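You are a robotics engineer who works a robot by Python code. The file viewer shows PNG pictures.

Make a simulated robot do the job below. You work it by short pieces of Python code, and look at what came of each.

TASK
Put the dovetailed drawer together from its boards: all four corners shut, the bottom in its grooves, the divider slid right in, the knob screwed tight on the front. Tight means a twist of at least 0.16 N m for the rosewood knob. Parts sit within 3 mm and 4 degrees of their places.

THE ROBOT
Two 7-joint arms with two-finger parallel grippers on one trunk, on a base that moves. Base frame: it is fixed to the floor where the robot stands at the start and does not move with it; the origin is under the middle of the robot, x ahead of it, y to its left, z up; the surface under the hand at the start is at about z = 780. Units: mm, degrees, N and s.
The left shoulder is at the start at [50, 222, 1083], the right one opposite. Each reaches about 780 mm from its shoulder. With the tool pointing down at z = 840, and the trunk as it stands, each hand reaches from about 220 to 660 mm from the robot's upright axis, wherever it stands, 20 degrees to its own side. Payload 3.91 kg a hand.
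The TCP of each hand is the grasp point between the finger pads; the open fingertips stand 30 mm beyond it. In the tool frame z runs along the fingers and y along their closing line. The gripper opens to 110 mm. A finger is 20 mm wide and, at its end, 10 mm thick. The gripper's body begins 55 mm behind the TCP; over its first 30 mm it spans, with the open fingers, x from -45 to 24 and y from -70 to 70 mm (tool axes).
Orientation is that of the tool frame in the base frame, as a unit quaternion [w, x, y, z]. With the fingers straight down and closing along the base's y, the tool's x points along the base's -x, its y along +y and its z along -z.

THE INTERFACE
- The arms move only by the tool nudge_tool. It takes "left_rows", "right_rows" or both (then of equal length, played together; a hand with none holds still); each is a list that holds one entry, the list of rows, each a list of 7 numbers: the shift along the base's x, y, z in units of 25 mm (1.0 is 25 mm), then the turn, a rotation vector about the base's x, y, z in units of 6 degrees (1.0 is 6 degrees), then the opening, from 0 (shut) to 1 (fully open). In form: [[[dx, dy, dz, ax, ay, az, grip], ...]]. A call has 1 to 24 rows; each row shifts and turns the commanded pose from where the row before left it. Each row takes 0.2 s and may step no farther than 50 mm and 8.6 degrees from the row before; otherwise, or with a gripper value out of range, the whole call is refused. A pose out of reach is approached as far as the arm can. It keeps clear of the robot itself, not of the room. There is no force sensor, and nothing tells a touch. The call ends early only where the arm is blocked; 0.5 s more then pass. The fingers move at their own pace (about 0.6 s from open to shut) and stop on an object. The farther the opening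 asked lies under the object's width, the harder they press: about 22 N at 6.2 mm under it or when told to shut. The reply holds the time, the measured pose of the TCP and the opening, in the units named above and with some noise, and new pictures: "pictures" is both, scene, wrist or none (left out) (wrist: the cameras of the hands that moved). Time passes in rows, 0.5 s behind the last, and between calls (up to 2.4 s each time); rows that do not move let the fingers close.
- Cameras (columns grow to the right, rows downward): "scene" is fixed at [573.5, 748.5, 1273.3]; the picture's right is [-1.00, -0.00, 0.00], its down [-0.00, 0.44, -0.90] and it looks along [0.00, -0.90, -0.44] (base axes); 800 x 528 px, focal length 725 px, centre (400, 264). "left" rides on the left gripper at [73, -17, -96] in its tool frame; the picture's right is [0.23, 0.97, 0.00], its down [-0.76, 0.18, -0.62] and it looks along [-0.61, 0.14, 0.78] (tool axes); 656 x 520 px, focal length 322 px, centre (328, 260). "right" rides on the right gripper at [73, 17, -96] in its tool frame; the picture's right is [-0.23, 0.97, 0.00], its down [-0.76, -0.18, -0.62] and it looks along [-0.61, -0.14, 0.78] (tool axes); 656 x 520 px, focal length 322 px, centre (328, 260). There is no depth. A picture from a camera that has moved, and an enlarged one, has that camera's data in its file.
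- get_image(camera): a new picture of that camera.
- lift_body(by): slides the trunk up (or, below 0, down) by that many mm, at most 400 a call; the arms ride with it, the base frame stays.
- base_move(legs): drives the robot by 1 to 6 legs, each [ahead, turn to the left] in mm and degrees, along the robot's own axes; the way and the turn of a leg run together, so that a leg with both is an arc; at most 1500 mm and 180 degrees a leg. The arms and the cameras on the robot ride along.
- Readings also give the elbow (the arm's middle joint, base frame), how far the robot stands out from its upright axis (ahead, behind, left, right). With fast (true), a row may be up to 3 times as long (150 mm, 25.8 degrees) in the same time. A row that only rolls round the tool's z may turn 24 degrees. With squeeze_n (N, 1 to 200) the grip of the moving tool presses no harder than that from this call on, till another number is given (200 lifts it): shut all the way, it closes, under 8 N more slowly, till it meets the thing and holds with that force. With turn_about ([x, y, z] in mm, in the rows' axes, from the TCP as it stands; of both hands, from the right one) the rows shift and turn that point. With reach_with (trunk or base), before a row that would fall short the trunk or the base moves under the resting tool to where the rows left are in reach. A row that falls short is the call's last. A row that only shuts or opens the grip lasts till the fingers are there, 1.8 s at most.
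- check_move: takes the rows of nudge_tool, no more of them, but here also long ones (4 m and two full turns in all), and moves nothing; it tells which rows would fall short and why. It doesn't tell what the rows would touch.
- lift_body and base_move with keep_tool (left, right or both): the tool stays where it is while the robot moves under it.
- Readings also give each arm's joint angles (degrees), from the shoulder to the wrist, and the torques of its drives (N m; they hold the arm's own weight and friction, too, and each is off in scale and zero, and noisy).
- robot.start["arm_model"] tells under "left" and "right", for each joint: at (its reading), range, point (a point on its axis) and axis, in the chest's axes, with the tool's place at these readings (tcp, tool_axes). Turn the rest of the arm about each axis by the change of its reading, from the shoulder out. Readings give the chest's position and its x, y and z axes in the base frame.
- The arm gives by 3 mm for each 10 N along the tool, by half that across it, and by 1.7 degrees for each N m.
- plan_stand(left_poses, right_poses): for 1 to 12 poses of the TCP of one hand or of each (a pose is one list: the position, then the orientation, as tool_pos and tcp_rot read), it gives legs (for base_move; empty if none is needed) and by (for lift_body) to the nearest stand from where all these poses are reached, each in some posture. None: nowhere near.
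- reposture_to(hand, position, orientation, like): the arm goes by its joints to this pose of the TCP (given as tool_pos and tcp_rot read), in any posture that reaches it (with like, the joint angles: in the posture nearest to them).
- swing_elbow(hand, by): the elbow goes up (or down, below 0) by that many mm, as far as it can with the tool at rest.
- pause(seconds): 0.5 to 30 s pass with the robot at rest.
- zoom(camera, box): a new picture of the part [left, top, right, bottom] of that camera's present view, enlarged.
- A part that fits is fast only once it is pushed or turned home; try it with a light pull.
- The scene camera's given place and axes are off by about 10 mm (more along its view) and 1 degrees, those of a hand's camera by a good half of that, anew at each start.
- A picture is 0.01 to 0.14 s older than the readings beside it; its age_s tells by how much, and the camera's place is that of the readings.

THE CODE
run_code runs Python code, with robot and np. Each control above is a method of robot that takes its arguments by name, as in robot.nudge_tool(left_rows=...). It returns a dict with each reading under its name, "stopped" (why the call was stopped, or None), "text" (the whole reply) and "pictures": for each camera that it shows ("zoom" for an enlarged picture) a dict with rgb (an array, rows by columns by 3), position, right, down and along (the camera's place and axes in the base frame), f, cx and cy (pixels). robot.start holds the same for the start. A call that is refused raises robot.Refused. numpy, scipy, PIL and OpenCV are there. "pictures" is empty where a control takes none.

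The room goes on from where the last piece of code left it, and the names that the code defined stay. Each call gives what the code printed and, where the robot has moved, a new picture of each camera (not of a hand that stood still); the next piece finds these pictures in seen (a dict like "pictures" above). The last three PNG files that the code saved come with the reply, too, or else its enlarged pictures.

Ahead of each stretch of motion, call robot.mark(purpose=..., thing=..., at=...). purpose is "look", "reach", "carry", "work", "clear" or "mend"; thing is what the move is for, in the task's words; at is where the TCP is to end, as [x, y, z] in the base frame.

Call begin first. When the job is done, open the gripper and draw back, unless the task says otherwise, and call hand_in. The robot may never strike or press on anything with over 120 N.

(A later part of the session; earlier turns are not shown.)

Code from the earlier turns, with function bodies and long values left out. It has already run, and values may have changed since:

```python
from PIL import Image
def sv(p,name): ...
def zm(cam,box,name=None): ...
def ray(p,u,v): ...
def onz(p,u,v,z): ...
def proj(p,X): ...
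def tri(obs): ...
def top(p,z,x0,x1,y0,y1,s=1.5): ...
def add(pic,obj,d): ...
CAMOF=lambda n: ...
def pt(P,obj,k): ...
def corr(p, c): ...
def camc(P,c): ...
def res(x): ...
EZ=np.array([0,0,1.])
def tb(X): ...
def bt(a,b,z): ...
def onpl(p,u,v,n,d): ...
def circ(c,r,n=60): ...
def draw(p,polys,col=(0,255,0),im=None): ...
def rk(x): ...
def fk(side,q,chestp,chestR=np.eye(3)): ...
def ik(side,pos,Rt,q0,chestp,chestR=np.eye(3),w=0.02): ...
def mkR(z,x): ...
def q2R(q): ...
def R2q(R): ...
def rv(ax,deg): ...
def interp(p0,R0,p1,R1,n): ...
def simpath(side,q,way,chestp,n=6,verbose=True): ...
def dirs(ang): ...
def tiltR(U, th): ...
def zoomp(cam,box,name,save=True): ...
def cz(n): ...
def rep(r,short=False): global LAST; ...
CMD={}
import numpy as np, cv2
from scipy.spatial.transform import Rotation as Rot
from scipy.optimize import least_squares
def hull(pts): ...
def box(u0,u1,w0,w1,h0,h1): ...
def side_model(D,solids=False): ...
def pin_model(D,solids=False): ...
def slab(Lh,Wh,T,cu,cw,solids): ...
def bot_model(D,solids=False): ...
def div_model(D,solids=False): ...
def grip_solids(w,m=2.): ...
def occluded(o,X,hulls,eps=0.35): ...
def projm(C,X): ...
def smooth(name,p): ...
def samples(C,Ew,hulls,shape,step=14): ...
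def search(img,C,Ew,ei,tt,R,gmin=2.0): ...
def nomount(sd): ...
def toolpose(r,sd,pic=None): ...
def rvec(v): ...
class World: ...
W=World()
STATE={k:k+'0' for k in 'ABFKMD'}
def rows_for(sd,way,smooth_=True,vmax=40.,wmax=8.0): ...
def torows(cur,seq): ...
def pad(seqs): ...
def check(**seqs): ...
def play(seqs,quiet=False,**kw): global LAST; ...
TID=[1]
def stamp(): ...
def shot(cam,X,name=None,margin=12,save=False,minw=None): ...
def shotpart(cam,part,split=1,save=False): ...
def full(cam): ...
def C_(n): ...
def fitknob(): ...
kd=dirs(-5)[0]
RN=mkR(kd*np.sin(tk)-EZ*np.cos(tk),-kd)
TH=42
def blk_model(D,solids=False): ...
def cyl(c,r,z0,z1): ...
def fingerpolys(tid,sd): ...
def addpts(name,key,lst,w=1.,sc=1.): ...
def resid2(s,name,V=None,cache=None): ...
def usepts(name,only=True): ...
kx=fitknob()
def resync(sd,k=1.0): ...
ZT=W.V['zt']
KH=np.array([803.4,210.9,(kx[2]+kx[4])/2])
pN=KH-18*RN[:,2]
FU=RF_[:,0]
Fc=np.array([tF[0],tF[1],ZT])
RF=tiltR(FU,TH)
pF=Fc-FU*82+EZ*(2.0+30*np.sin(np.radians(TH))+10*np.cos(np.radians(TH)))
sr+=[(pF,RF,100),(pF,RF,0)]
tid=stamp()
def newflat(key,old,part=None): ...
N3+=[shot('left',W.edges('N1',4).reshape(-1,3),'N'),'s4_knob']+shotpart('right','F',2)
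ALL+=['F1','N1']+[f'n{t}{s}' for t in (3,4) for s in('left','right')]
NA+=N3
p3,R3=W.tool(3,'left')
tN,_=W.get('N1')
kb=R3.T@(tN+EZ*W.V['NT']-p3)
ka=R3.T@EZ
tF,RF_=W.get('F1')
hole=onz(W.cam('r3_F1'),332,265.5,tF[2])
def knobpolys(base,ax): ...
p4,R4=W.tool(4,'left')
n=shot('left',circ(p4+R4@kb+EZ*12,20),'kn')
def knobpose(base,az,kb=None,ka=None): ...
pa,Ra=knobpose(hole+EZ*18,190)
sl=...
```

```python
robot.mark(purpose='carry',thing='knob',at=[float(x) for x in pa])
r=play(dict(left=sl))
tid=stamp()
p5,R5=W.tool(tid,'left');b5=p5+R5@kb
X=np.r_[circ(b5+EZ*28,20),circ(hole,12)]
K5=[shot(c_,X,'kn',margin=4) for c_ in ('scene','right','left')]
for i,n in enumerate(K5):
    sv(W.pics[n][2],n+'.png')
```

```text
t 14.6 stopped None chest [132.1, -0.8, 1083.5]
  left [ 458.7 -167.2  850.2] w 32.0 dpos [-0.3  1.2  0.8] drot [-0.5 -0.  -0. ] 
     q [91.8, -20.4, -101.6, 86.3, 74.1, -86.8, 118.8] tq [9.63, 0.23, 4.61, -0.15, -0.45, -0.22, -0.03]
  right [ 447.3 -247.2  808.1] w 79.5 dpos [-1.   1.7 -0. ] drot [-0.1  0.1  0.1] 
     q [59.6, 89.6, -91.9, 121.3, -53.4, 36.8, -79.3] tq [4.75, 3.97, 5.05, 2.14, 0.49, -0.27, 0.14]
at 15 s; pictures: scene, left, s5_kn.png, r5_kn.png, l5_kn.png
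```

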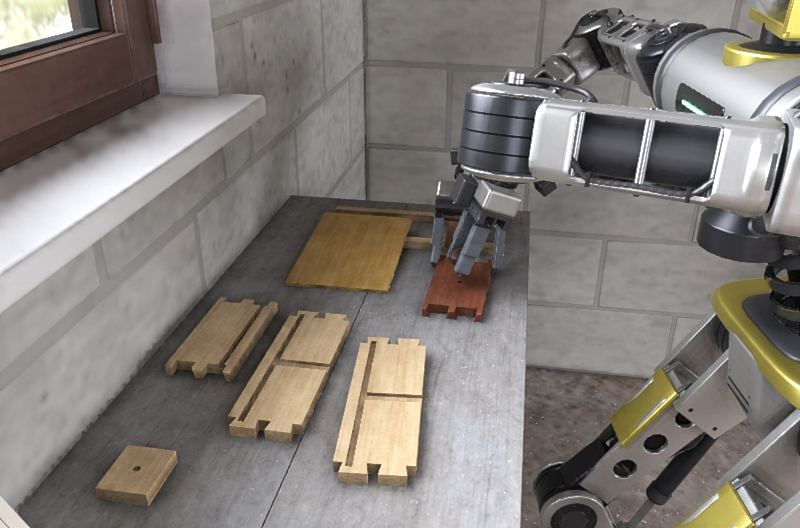

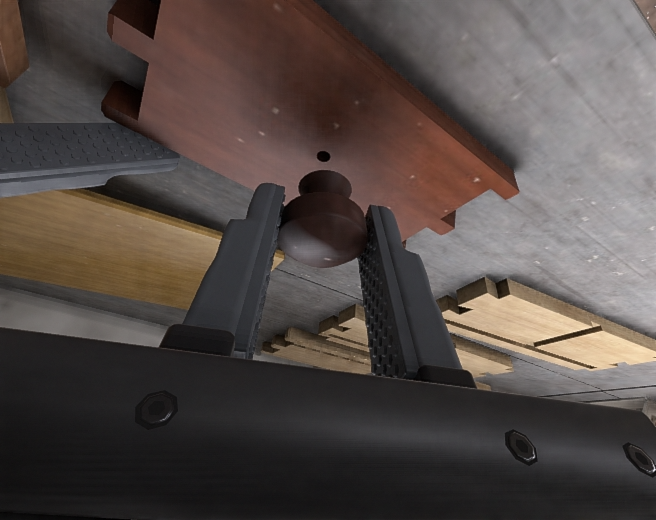

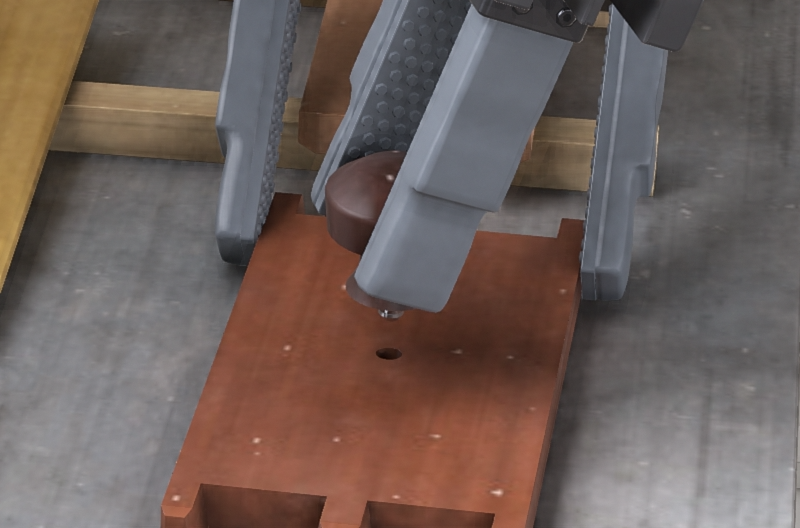

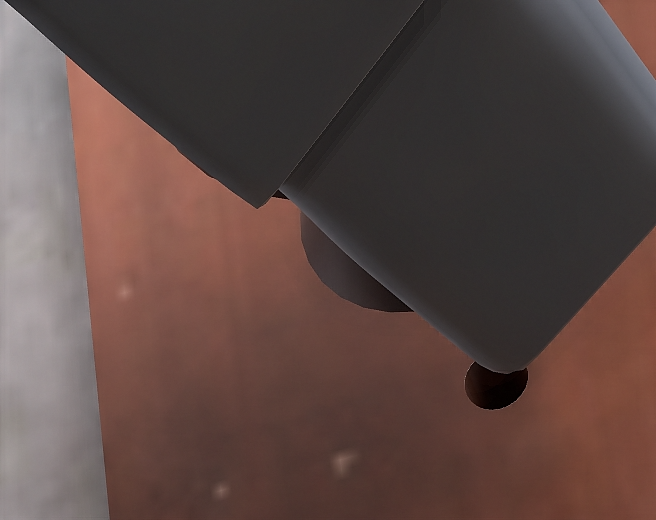

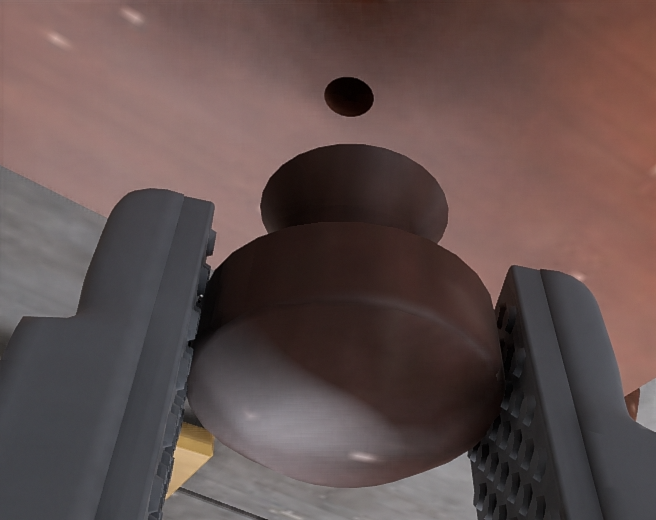

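```python
N5=shotpart('left','F',2)+shotpart('right','F',2)+shotpart('left','A')+shotpart('scene','F')
ALL+=['n5left','n5right']
EXTRA=[cyl(b5,19,b5[2]-8,b5[2]+34)]
for Rmm in (2,1,0.6):
    W.measure(N5,0,'FA',Rmm=Rmm);print(W.solve(N5,['n5left','n5right'],it=1))
NA+=N5;print(W.solve(NA,ALL,it=1));W.rep(['zt','scene','left','right','F1','n5left','n5right'])
tF,RF_=W.get('F1');hole=tF.copy()
for n,uv in (('l5_kn',(349,97)),('r5_kn',(496,380)),('s5_kn',(388.5,354))):print(n,onz(W.cam(n),*uv,tF[2])-hole)
kp={'l5_kn':{0:[(261,207),(275,170),(310,149),(350,144),(400,154),(435,180),(448,212)],1:[(215,268),(250,240),(290,226),(340,222),(400,232),(450,254),(485,285)],2:[(215,330),(280,305),(340,300),(420,313),(470,340)]},
    'r5_kn':{0:[(301,225),(312,268),(345,298),(385,311),(410,311)]},'s5_kn':{0:[(346,284),(352,297),(370,307)],1:[(329,228),(340,245),(362,254)],2:[(325,197),(335,210),(360,222)]}}
def fitk(kp,b0,prior=3.):
    def f(x):
        ax=np.array([x[3],x[4],1.]);ax/=np.linalg.norm(ax);r=[]
        for n,d in kp.items():
            C=W.cam(n)
            for k,l in d.items():
                z,rad=((0,10.9),(17.1,16.6),(25.7,16.6))[k];c=x[:3]+ax*z
                for u,v in l:r.append((np.linalg.norm(onpl(C,u,v,ax,c@ax)-c)-rad)/(0.15 if k<2 else 0.5))
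        return np.r_[r,(x[:3]-b0)/prior]
    s=least_squares(f,np.r_[b0,0,0],loss='soft_l1');ax=np.array([s.x[3],s.x[4],1.]);print('res',np.round(s.fun,1));return s.x[:3],ax/np.linalg.norm(ax)
p5,R5=W.tool(5,'left');b5=p5+R5@kb
b_,a_=fitk(kp,b5);print(b5-hole,b_-hole,np.degrees(a_[:2]))
im=draw(W.cam('s5_kn'),knobpolys(b_,a_)+[circ(b_-a_*6,3),circ(b_-a_*8,1.5)])
raw=np.asarray(W.pics['s5_kn'][2]['rgb']).astype(np.uint8)
Image.fromarray(np.hstack([cv2.resize(x[250:370,320:460],None,fx=4,fy=4,interpolation=cv2.INTER_CUBIC) for x in (raw,im)])).save('o1.png')
Image.fromarray(draw(W.cam('l5_kn'),knobpolys(b_,a_)+[circ(hole,3.1)])).save('o2.png')
```

```text
(640, 0.42, 0.8)
(650, 0.45, 0.82)
(609, 0.41, 0.88)
(8430, 0.21, 0.92)
zt 778.87(0.33); scene 11.79(0.69) 0.07(0.48) 6.92(0.58) -0.11(0.02) 0.86(0.04) 0.16(0.02)
left 2.34(0.21) -1.85(0.22) 15.18(0.38) 0.30(0.05) 0.04(0.05) 0.22(0.04)
right 6.01(0.23) 0.41(0.22) 9.60(0.32) 0.14(0.05) 0.25(0.05) -0.27(0.05)
F1 465.37(0.24) -168.73(0.22) 77.67(0.05)
n5left -0.01(0.27) 0.77(0.24) -0.10(0.23) 0.03(0.04) -0.04(0.05) -0.03(0.04)
n5right 0.56(0.22) -0.37(0.21) -0.56(0.23) -0.01(0.06) -0.00(0.06) -0.02(0.05)

l5_kn [ 0.1 -0.   0. ]
r5_kn [-0.  0.  0.]
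s5_kn [ 0.7 -0.2  0. ]
res [-0.3  0.6  0.4 -0.8 -0.5 -0.6  0.2 -0.6  2.3  3.5  3.   1.2 -0.1 -0.5 -0.6 -1.3 -1.4 -0.9 -0.7  1.   0.9 -0.5 -0.9 -1.4  3.3 -0.1 -2.  -3.6  2.4  0.3  1.6
  2.   1.7 -0.1  0.1  0.1]
[ 0.6  2.3 18.2] [ 0.3  2.5 18.7] [0.2 2.9]
at 15 s; pictures: o1.png, o2.png
```

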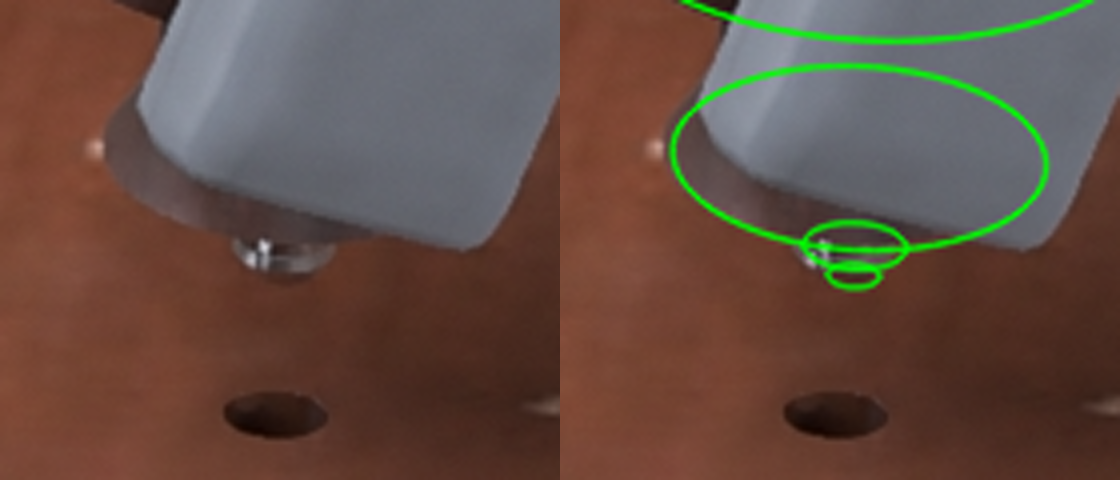

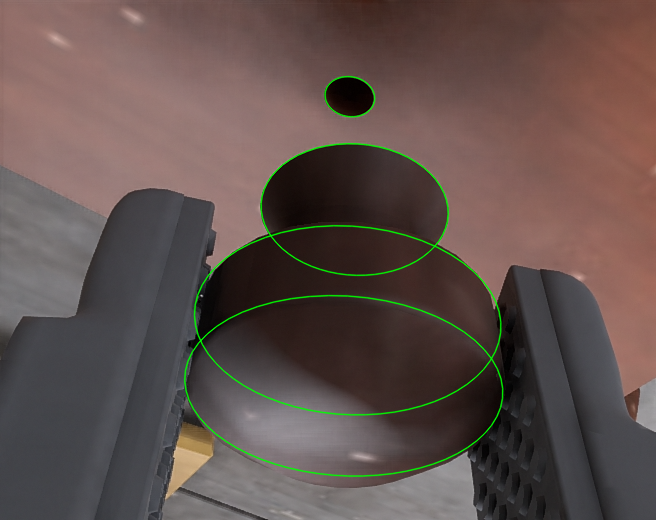

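```python
kb=R5.T@(b_-p5);ka=R5.T@a_
resync('left')
pa,Ra=knobpose(hole+EZ*9.5,190)
robot.mark(purpose='carry',thing='knob',at=[float(x) for x in pa])
r=play(dict(left=rows_for('left',[(pa,Ra,None,1)])))
def knoblook(z_hint=None,save=True):
    tid=stamp();Ns=shotpart('left','F',2)+shotpart('right','F',2)
    p,R=W.tool(tid,'left');b=p+R@kb
    global EXTRA
    EXTRA=[cyl(b,19,b[2]-8,b[2]+34)]
    for Rmm in (1.5,0.8,0.5):
        W.measure(Ns,0,'F',Rmm=Rmm);o=W.solve(Ns,[f'n{tid}left',f'n{tid}right'],it=1)
    p,R=W.tool(tid,'left');b=p+R@kb;a=R@ka
    print(o,'knob base-hole',np.round(b-hole,2).tolist(),'tilt',np.degrees(a[:2]),'tool-CMD',p-CMD['left'][0])
    X=np.r_[circ(b+EZ*28,20),circ(hole,12)]
    ns=[shot(c_,X,'kn',margin=4) for c_ in ('scene','right','left')]
    ims=[draw(W.cam(n),knobpolys(b,a)[:2]+[circ(hole,3.1)]) for n in ns]
    Image.fromarray(np.hstack([ims[0][:520,100:700],ims[1],ims[2]])).save('o1.png')
    return ns
ns=knoblook()
```

```text
t 16.3 stopped None chest [133.1, 0.1, 1085.4]
  left [ 459.  -172.1  840.6] w 32.0 dpos [-0.4 -1.2 -0.2] drot [ 0.2 -0.1  0.1] 
     q [88.3, -23.5, -101.7, 81.3, 72.4, -90.4, 117.1] tq [10.2, -1.08, 4.63, 0.15, -0.3, -0.4, -0.01]
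  right [ 447.3 -247.1  808.1] w 79.5 dpos [-1.   1.8 -0. ] drot [-0.1  0.1  0.1] 
     q [59.4, 89.4, -92.0, 121.1, -53.3, 36.6, -79.6] tq [4.8, 4.57, 5.16, 2.22, 0.55, -0.17, 0.12]
(336, 0.22, 0.99) knob base-hole [-0.24, -1.43, 9.18] tilt [-0.1 -0.3] tool-CMD [-0.3 -1.6 -0.3]
at 16 s; pictures: scene, left, o1.png
```

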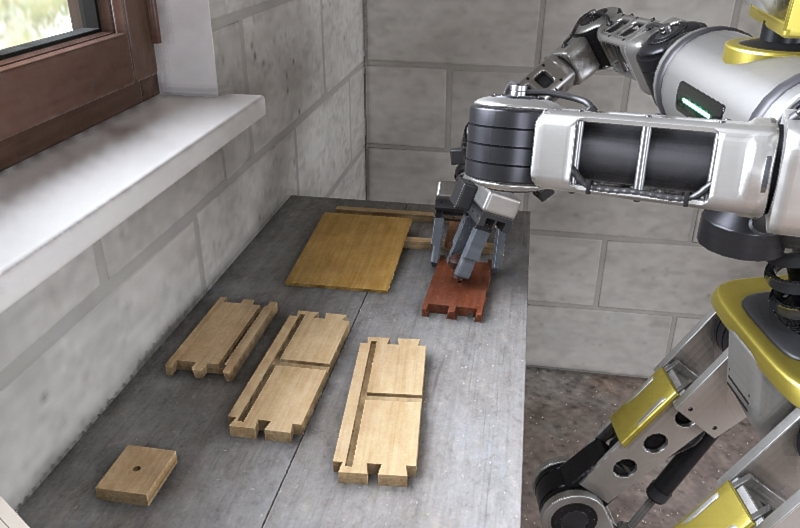

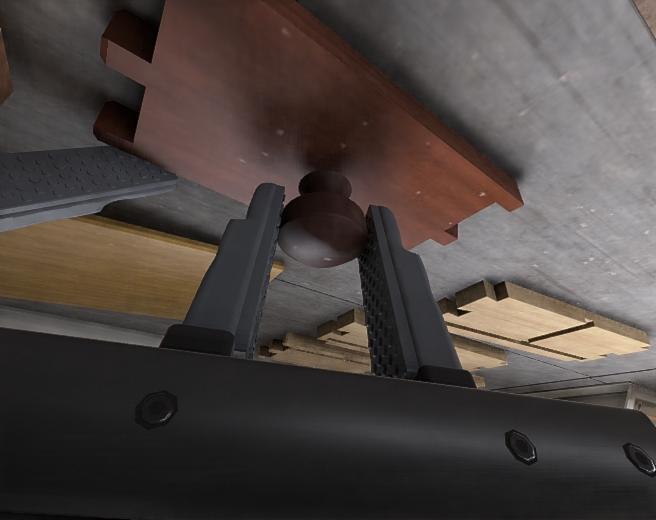

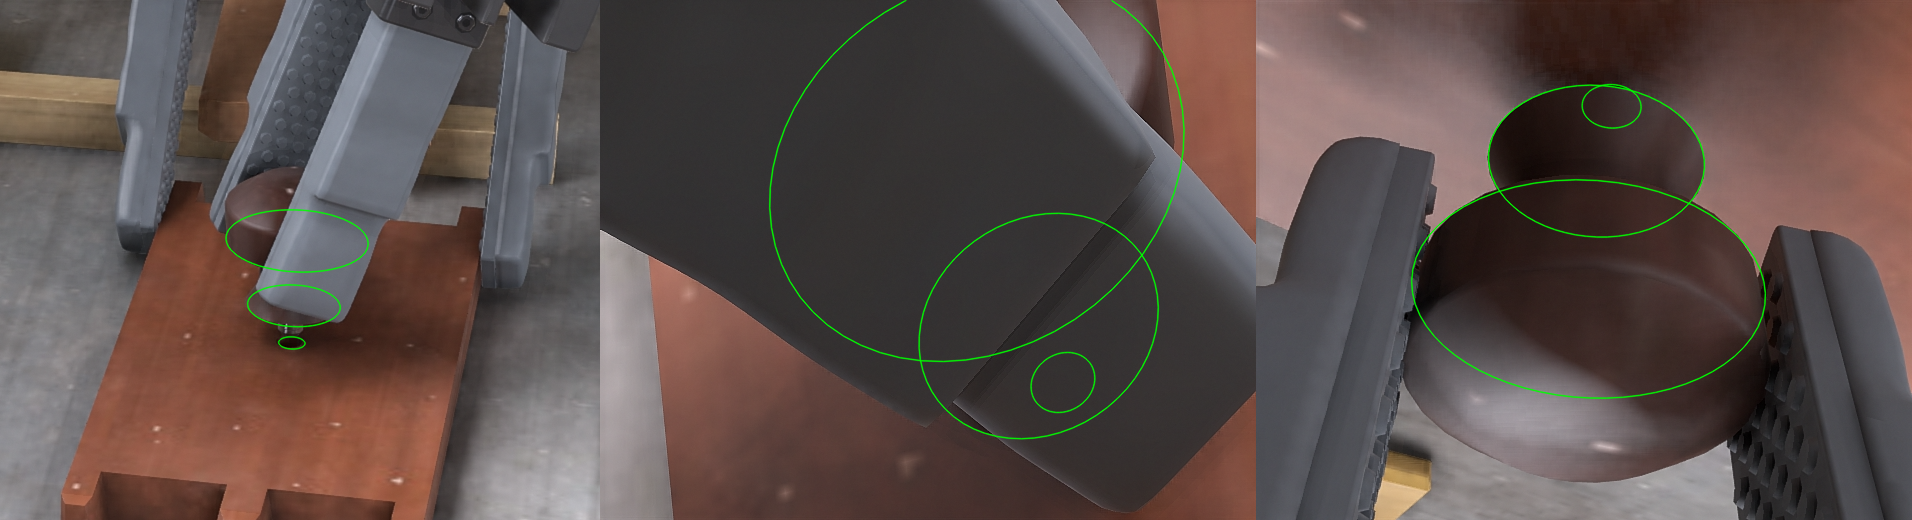

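```python
resync('left')
p1,Ra=knobpose(hole+EZ*8.5,190);p2,_=knobpose(hole+EZ*4.0,190)
robot.mark(purpose='carry',thing='knob',at=[float(x) for x in p2])
r=play(dict(left=rows_for('left',[(p1,Ra,None,1),(p1,Ra,None,1),(p2,Ra,None,2)],smooth_=False)))
ns=knoblook()
```

```text
t 17.3 stopped None chest [132.9, 0.3, 1085.5]
  left [ 459.3 -170.8  837.4] w 32.0 dpos [-0.1  0.1  2.1] drot [ 0.1 -0.2  0.2] 
     q [87.9, -23.3, -102.1, 81.5, 71.9, -90.1, 117.3] tq [8.2, -0.93, 3.72, 0.3, -0.15, 0.01, 0.05]
  right [ 447.2 -247.2  808.1] w 79.5 dpos [-1.1  1.7 -0. ] drot [-0.2  0.   0. ] 
     q [59.4, 89.4, -92.0, 121.1, -53.6, 36.6, -79.5] tq [5.07, 3.82, 5.24, 1.93, 0.78, -0.21, 0.03]
(335, 0.16, 0.99) knob base-hole [0.33, -0.03, 5.81] tilt [-0.2 -0.1] tool-CMD [ 0.2 -0.1  1.8]
at 17 s; pictures: scene, left, o1.png
```

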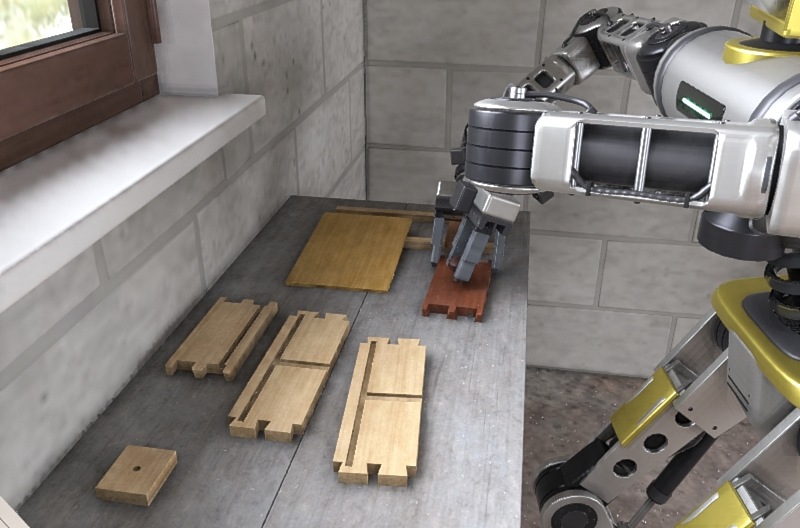

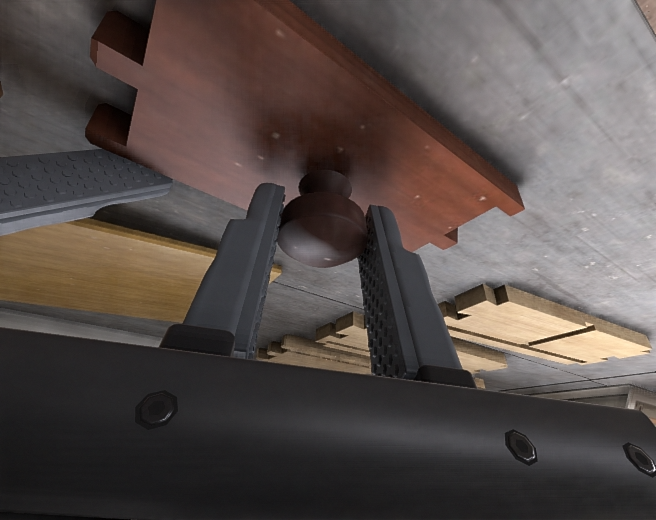

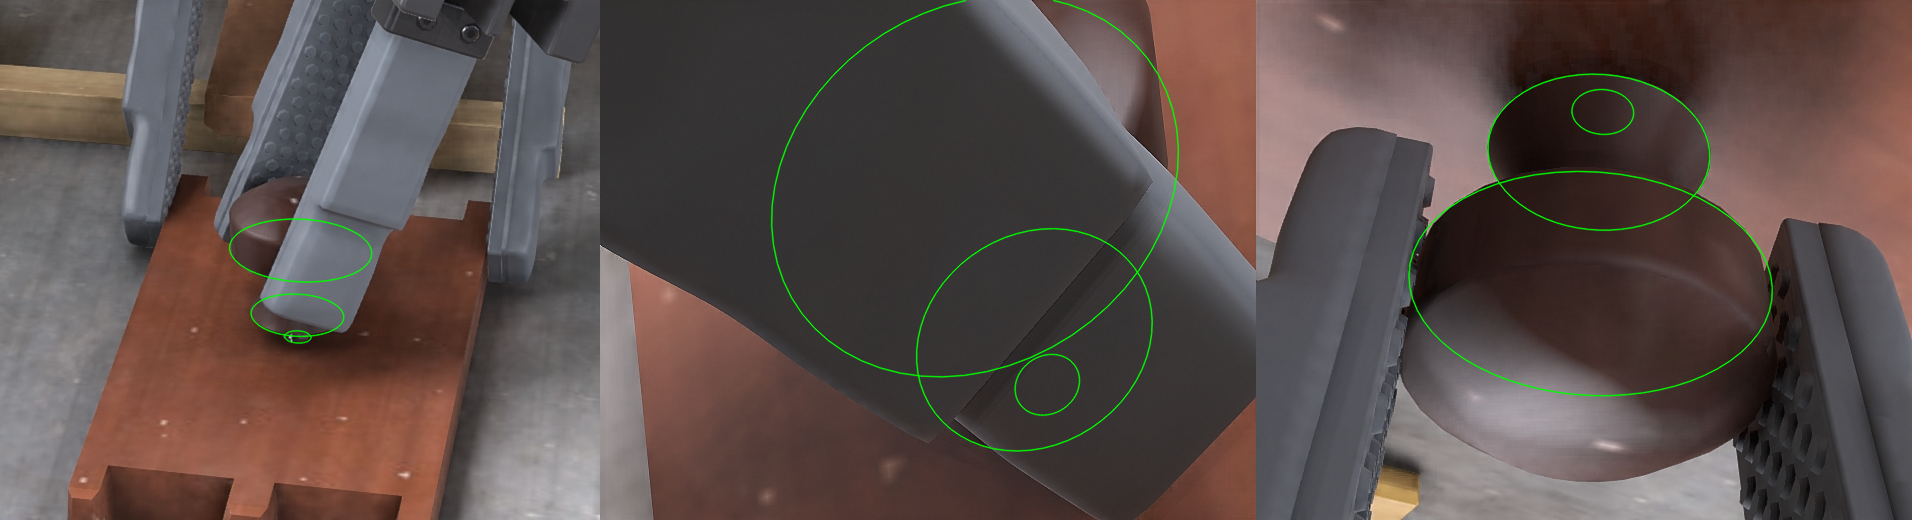

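```python
azs=np.linspace(190,5,23)[1:]
way=[knobpose(hole+EZ*(4.0-0.8*(i+1)/22),az)+(None,1) for i,az in enumerate(azs)]
sl=rows_for('left',way)
robot.mark(purpose='work',thing='knob',at=[float(x) for x in sl[-1][0]])
c=check(left=sl)
if 'every row' in c['text']:
    r=play(dict(left=sl));ns=knoblook()
```

```text
24 rows: every row is in reach
t 22.4 stopped None chest [130.9, 0.0, 1084.2]
  left [ 469.4 -168.4  837.1] w 32.0 dpos [-2.1 -1.3  2.6] drot [-0.2 -0.1  0.1] 
     q [82.0, -15.6, -94.3, 62.4, 105.2, -84.6, -98.0] tq [11.52, -1.8, 3.56, 0.02, -0.06, -0.29, -0.06]
  right [ 447.5 -247.2  808.1] w 79.5 dpos [-0.8  1.7 -0. ] drot [ 0.1 -0.  -0.1] 
     q [59.4, 89.6, -91.9, 121.2, -53.0, 36.6, -79.7] tq [4.73, 4.93, 5.51, 2.56, 0.53, -0.23, 0.12]
(203, 0.19, 0.96) knob base-hole [-1.38, -0.68, 4.52] tilt [-0.1  0.2] tool-CMD [-1.4 -0.6  1.3]
at 22 s; pictures: scene, left, o1.png
```

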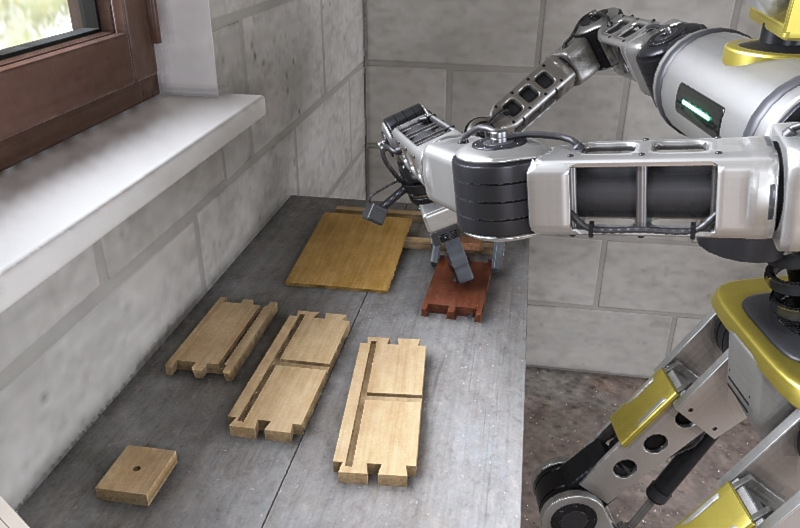

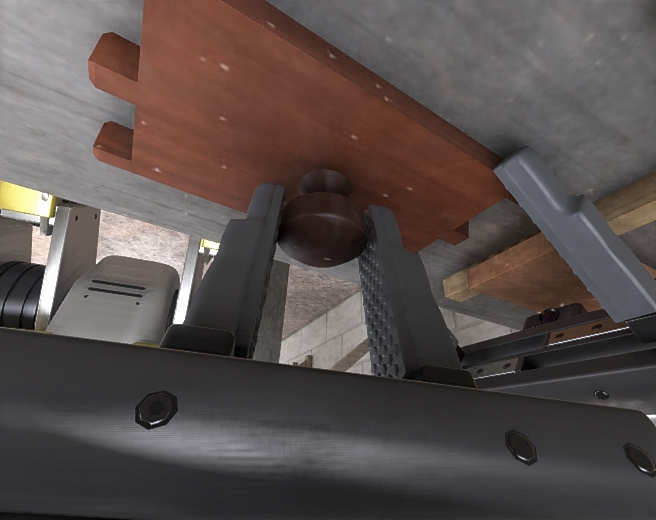

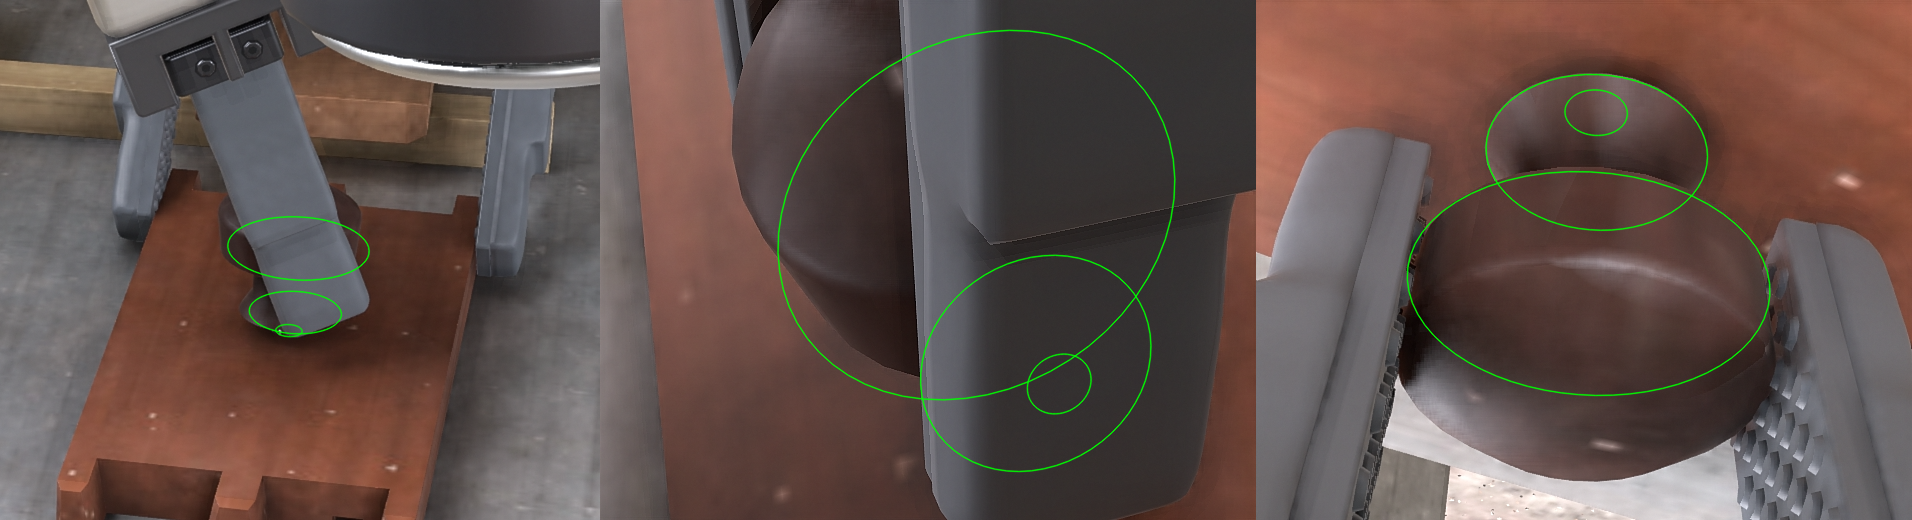

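```python
def recrop(name,X,half=90,scale=1.0,f=None):
    cam,tid,p=W.pics[name];C=W.cam(name);c=proj(C,X);k=(f or 4350)*scale/p['f']
    M=np.array([[k,0,half*scale-k*(c[0]-0.5)],[0,k,half*scale-k*(c[1]-0.5)]])
    return cv2.warpAffine(np.asarray(p['rgb']).astype(np.uint8),M,(int(2*half*scale),int(2*half*scale)),flags=cv2.INTER_CUBIC)
ims=[recrop(n,hole+EZ*17,110,2.6) for n in ('s6_kn','s7_kn','s8_kn')]
im=np.hstack(ims);im=(255*(im/255.)**0.7).astype(np.uint8)
for y in range(0,im.shape[0],50):im[y,::6]=(0,255,0)
Image.fromarray(im).save('o1.png')
print(np.linalg.norm(W.cam('s7_kn')['position']-hole)/4350/2.6,'mm/px')
sv(W.pics['r8_kn'][2],'o2.png')
```

```text
0.09134566244939106 mm/px
at 22 s; pictures: o1.png, o2.png
```

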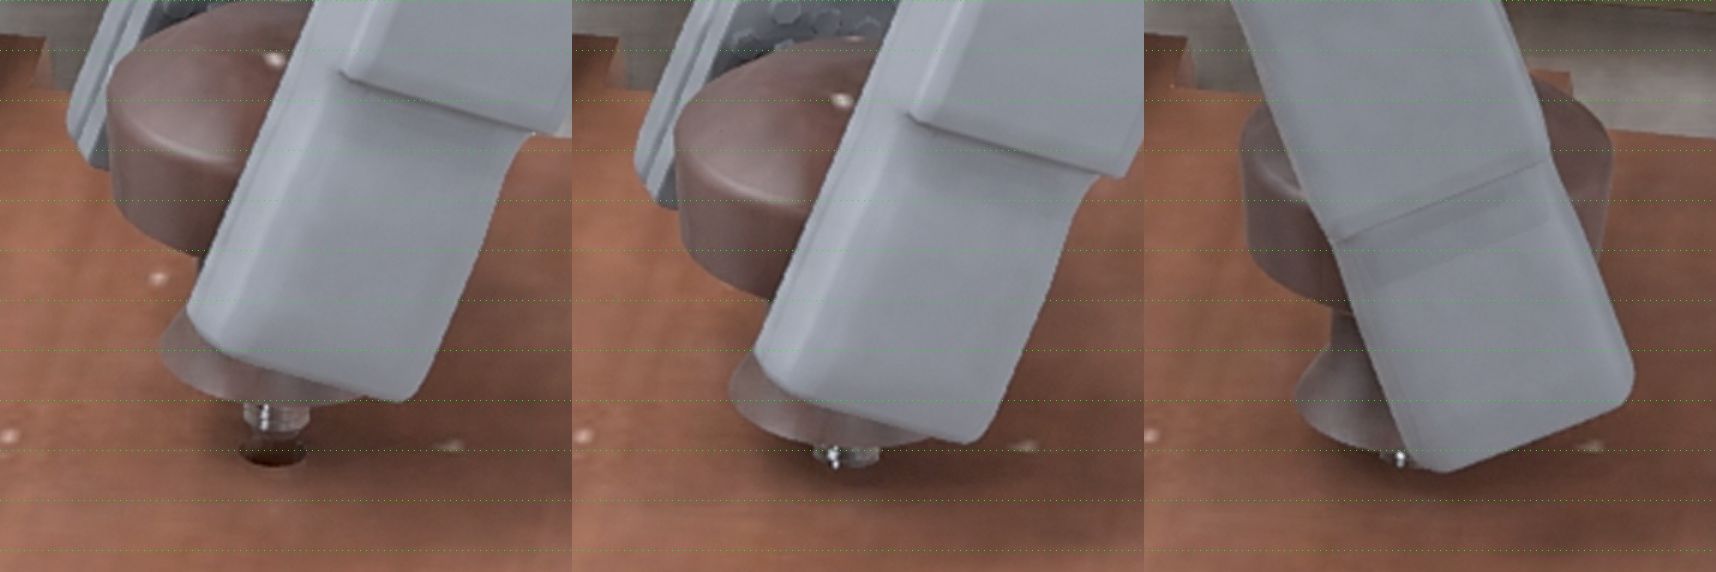

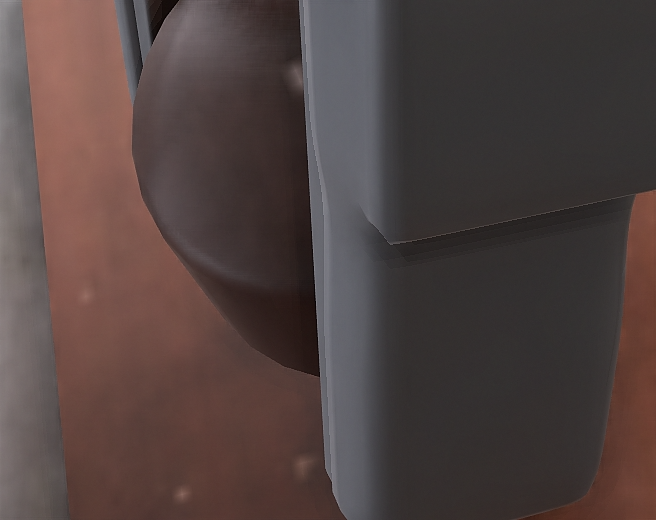

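```python
def upright(az):return mkR(-EZ,dirs(az)[0])
def rollseq(p,az0,az1,g,step=22.):
    n=int(np.ceil(abs(az1-az0)/step))+1;w=np.ones(n);w[0]=w[-1]=0.5;cum=np.cumsum(w)/w.sum()
    return [(p,upright(az0+(az1-az0)*t),g) for t in cum]
gap=4.9
pg=hole+EZ*(gap+21.4+18)
p0,R0,_=CMD['left']
hc=hole+EZ*(gap+21.4)
seq=[(p0,R0,47)]
for t in (1/3,2/3,1):
    R=Rot.from_rotvec(Rot.from_matrix(upright(12)@R0.T).as_rotvec()*t).as_matrix()@R0
    seq.append((hc-18*R[:,2],R,47))
seq+=rollseq(pg,12,212,47)
c=check(left=seq+rollseq(pg,212,-40,47,40))
print(np.round(torows(CMD['left'],seq),2)[:6].tolist())
```

```text
23 rows: every row is in reach
[[0.0, 0.0, 0.0, 0.0, 0.0, 0.0, 0.43], [-0.08, -0.03, 0.07, 0.3, -1.13, 0.36, 0.43], [-0.08, -0.02, 0.02, 0.3, -1.13, 0.36, 0.43], [-0.09, -0.02, 0.01, 0.3, -1.13, 0.36, 0.43], [0.0, 0.0, 0.0, -0.0, 0.0, 1.67, 0.43], [0.0, 0.0, 0.0, 0.0, 0.0, 3.33, 0.43]]
at 22 s; pictures: scene
```

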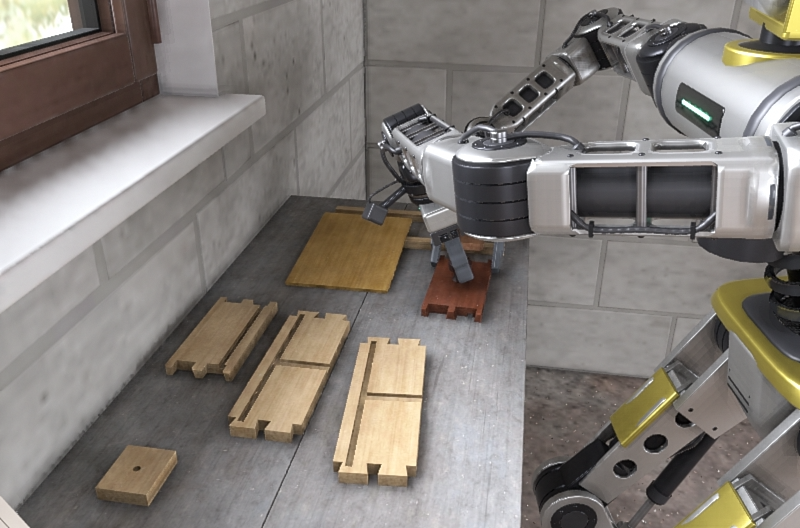

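```python
robot.mark(purpose='work',thing='knob',at=[float(x) for x in pg])
r=play(dict(left=seq))
def knoblook2(gap,show=True):
    tid=stamp();Ns=shotpart('left','F',2)+shotpart('right','F',2)
    b=hole+EZ*gap
    global EXTRA
    EXTRA=[cyl(b,19,b[2]-8,b[2]+34)]
    for Rmm in (1.5,0.8,0.5):
        W.measure(Ns,0,'F',Rmm=Rmm);o=W.solve(Ns,[f'n{tid}left',f'n{tid}right'],it=1)
    p,R=W.tool(tid,'left')
    print(o,'axis point-hole',np.round(p+18*R[:,2]-hole,2).tolist(),'tool-CMD',p-CMD['left'][0],'noise',W.vec(f'n{tid}left'),W.vec(f'n{tid}right'))
    X=np.r_[circ(b+EZ*28,20),circ(hole,12)]
    ns=[shot(c_,X,'kn',margin=4) for c_ in ('scene','right','left')]
    ims=[draw(W.cam(n),knobpolys(b,EZ)[:2]) for n in ns[1:]]
    im=np.hstack([recrop(n,hole+EZ*17,100,2.6) for n in (f's{tid-1}_kn',ns[0])]);im=(255*(im/255.)**0.7).astype(np.uint8)
    for y in range(0,im.shape[0],50):im[y,::6]=(0,255,0)
    Image.fromarray(np.vstack([np.pad(im,((0,0),(0,1312-1040),(0,0))),np.hstack(ims)])).save('o1.png')
    return ns,Ns
ns,N9=knoblook2(4.9)
```

```text
t 26.0 stopped None chest [132.4, -0.6, 1084.9]
  left [ 464.2 -168.5  838.5] w 47.1 dpos [-1.2  0.2  1.7] drot [-0.1  0.2  0.2] 
     q [95.6, -18.7, -106.6, 75.9, 100.1, -73.7, 124.5] tq [11.16, 0.99, 4.31, -0.88, -0.02, -0.09, -0.04]
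  right [ 447.3 -247.1  808. ] w 79.5 dpos [-1.   1.8 -0.1] drot [-0.   0.1 -0.1] 
     q [61.0, 89.5, -93.5, 121.2, -53.2, 36.7, -79.6] tq [4.9, 4.23, 5.06, 2.28, 0.61, -0.2, 0.1]
(261, 0.1, 1.0) axis point-hole [0.04, -0.08, 27.26] tool-CMD [ 0.1 -0.1  1. ] noise [ 0.6  0.  -0.   0.  -0.  -0. ] [ 0.5 -0.4  0.   0.  -0.   0. ]
at 26 s; pictures: scene, left, o1.png
```

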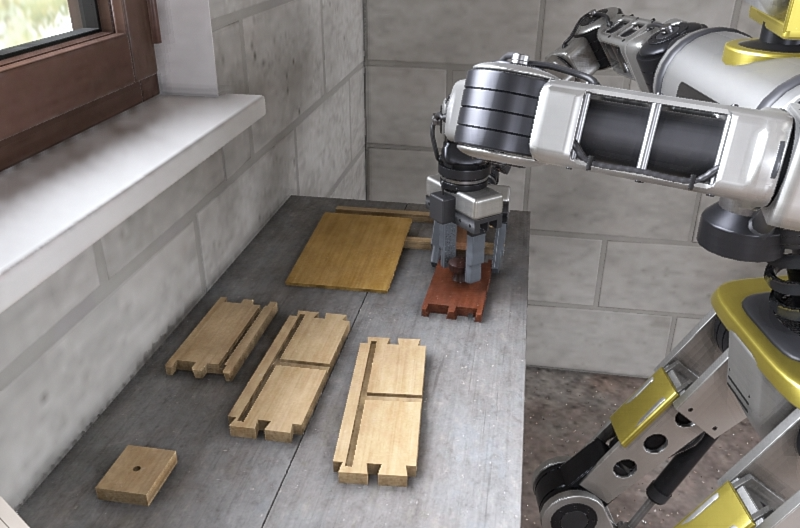

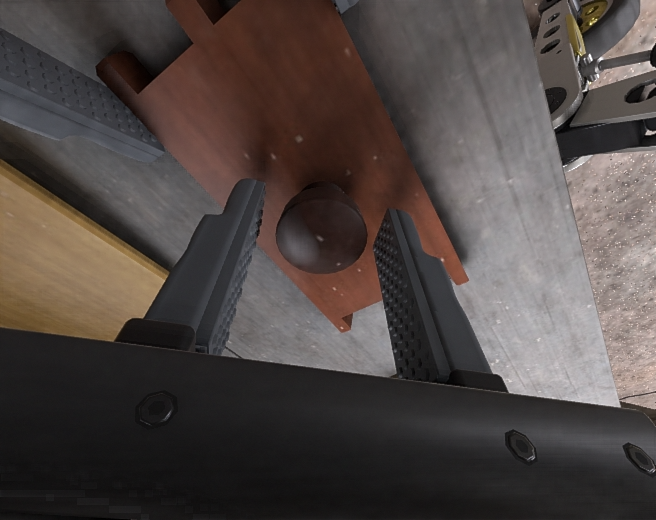

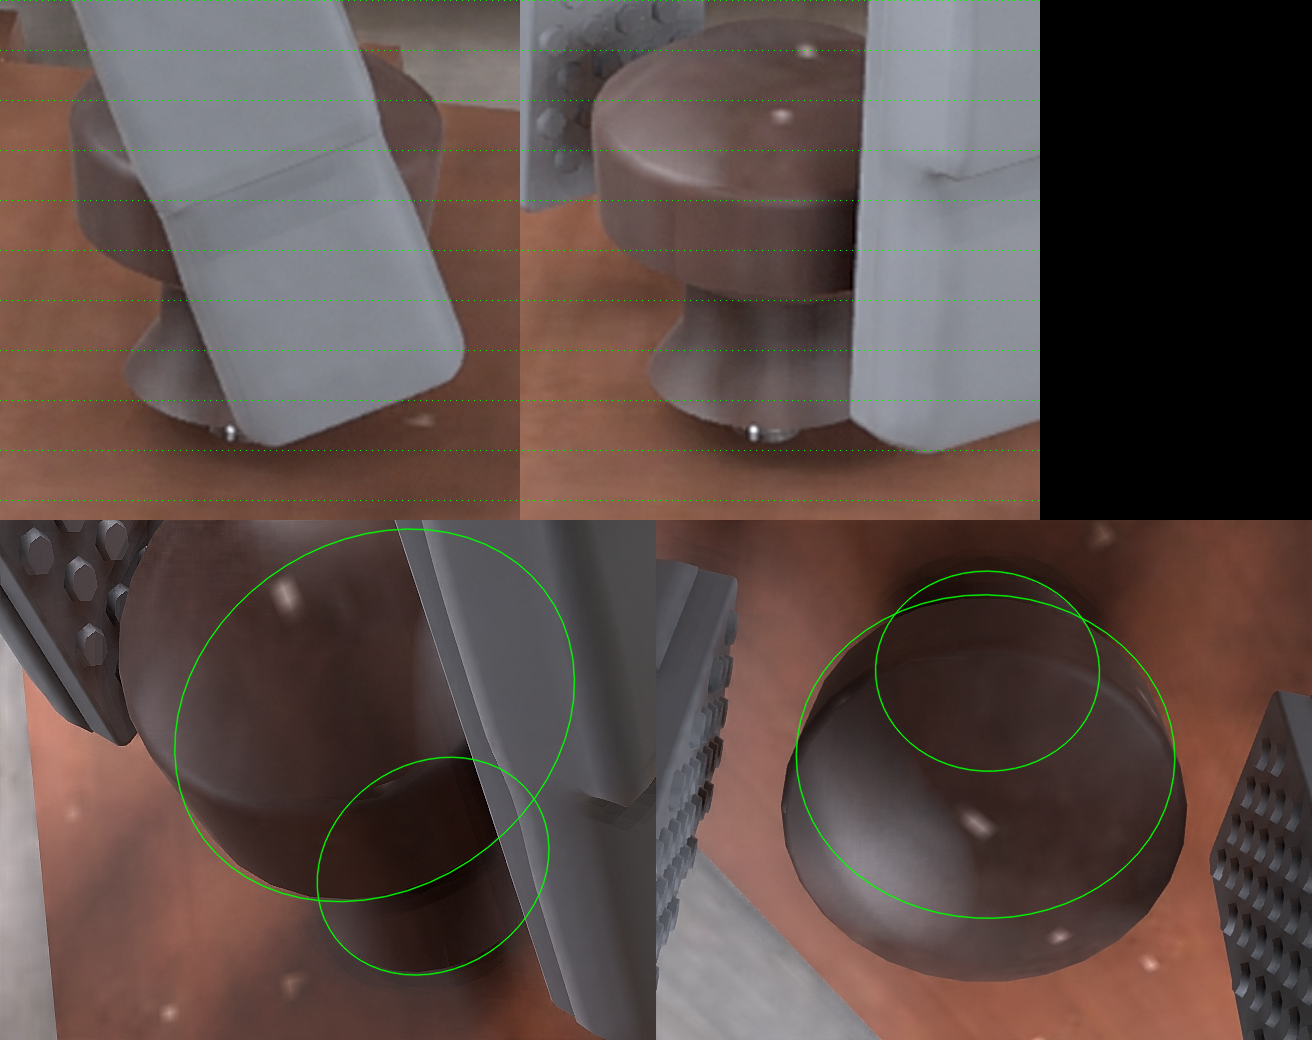

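```python
def stroke(az0=212,az1=-40,push=1.5,sq=12):
    p,R,_=CMD['left'];p2=p-EZ*push
    robot.mark(purpose='work',thing='knob',at=[float(x) for x in p2])
    return play(dict(left=[(p,R,0),(p2,R,0)]+rollseq(p2,az0,az1,0)),squeeze_n=sq)
def swing(az0=-40,az1=212):
    p,R,_=CMD['left']
    return play(dict(left=[(p,R,45)]+rollseq(p,az0,az1,45)))
r=stroke()
tid=stamp();N10=shotpart('left','F',2)+shotpart('right','F',2);X=np.r_[circ(hole+EZ*32,20),circ(hole,12)];[shot(c_,X,'kn',margin=4) for c_ in ('scene','right','left')]
if not r['stopped'] and abs(r['left_joint torques'][6])<0.15:
    r=swing()
    ns,N11=knoblook2(3.2)
```

```text
t 30.1 stopped None chest [133.2, -0.4, 1085.5]
  left [ 465.2 -169.4  836.2] w 32.5 dpos [-0.2 -0.7  0.9] drot [-0.1  0.   0. ] 
     q [89.5, -17.3, -101.2, 76.1, 92.1, -79.1, -126.8] tq [10.72, -0.42, 4.64, -0.85, -0.12, -0.16, -0.04]
  right [ 447.4 -247.1  808. ] w 79.5 dpos [-0.9  1.8 -0.1] drot [-0.1  0.1 -0.3] 
     q [60.9, 89.4, -93.7, 121.1, -53.2, 36.3, -79.8] tq [5.25, 4.18, 5.11, 2.52, 0.51, 0.06, 0.07]
t 33.7 stopped None chest [131.5, 0.3, 1084.1]
  left [ 463.8 -170.7  837.9] w 45.3 dpos [-1.6 -2.   2.6] drot [-0.1  0.2  0.4] 
     q [95.9, -18.8, -106.9, 75.9, 100.5, -73.2, 124.7] tq [11.15, 0.39, 4.16, -1.66, 0.08, -0.24, 0.05]
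  right [ 447.3 -247.1  807.9] w 79.5 dpos [-1.   1.8 -0.2] drot [-0.   0.  -0.2] 
     q [61.0, 89.5, -93.4, 121.3, -53.4, 36.8, -79.3] tq [4.55, 3.7, 5.15, 1.74, 0.55, -0.28, 0.15]
(241, 0.14, 0.99) axis point-hole [-0.17, -1.87, 26.53] tool-CMD [-0.1 -1.8  1.7] noise [ 1.  -0.1  0.2  0.  -0.   0. ] [ 0.5 -0.3 -0.   0.  -0.   0. ]
at 34 s; pictures: scene, o1.png
```

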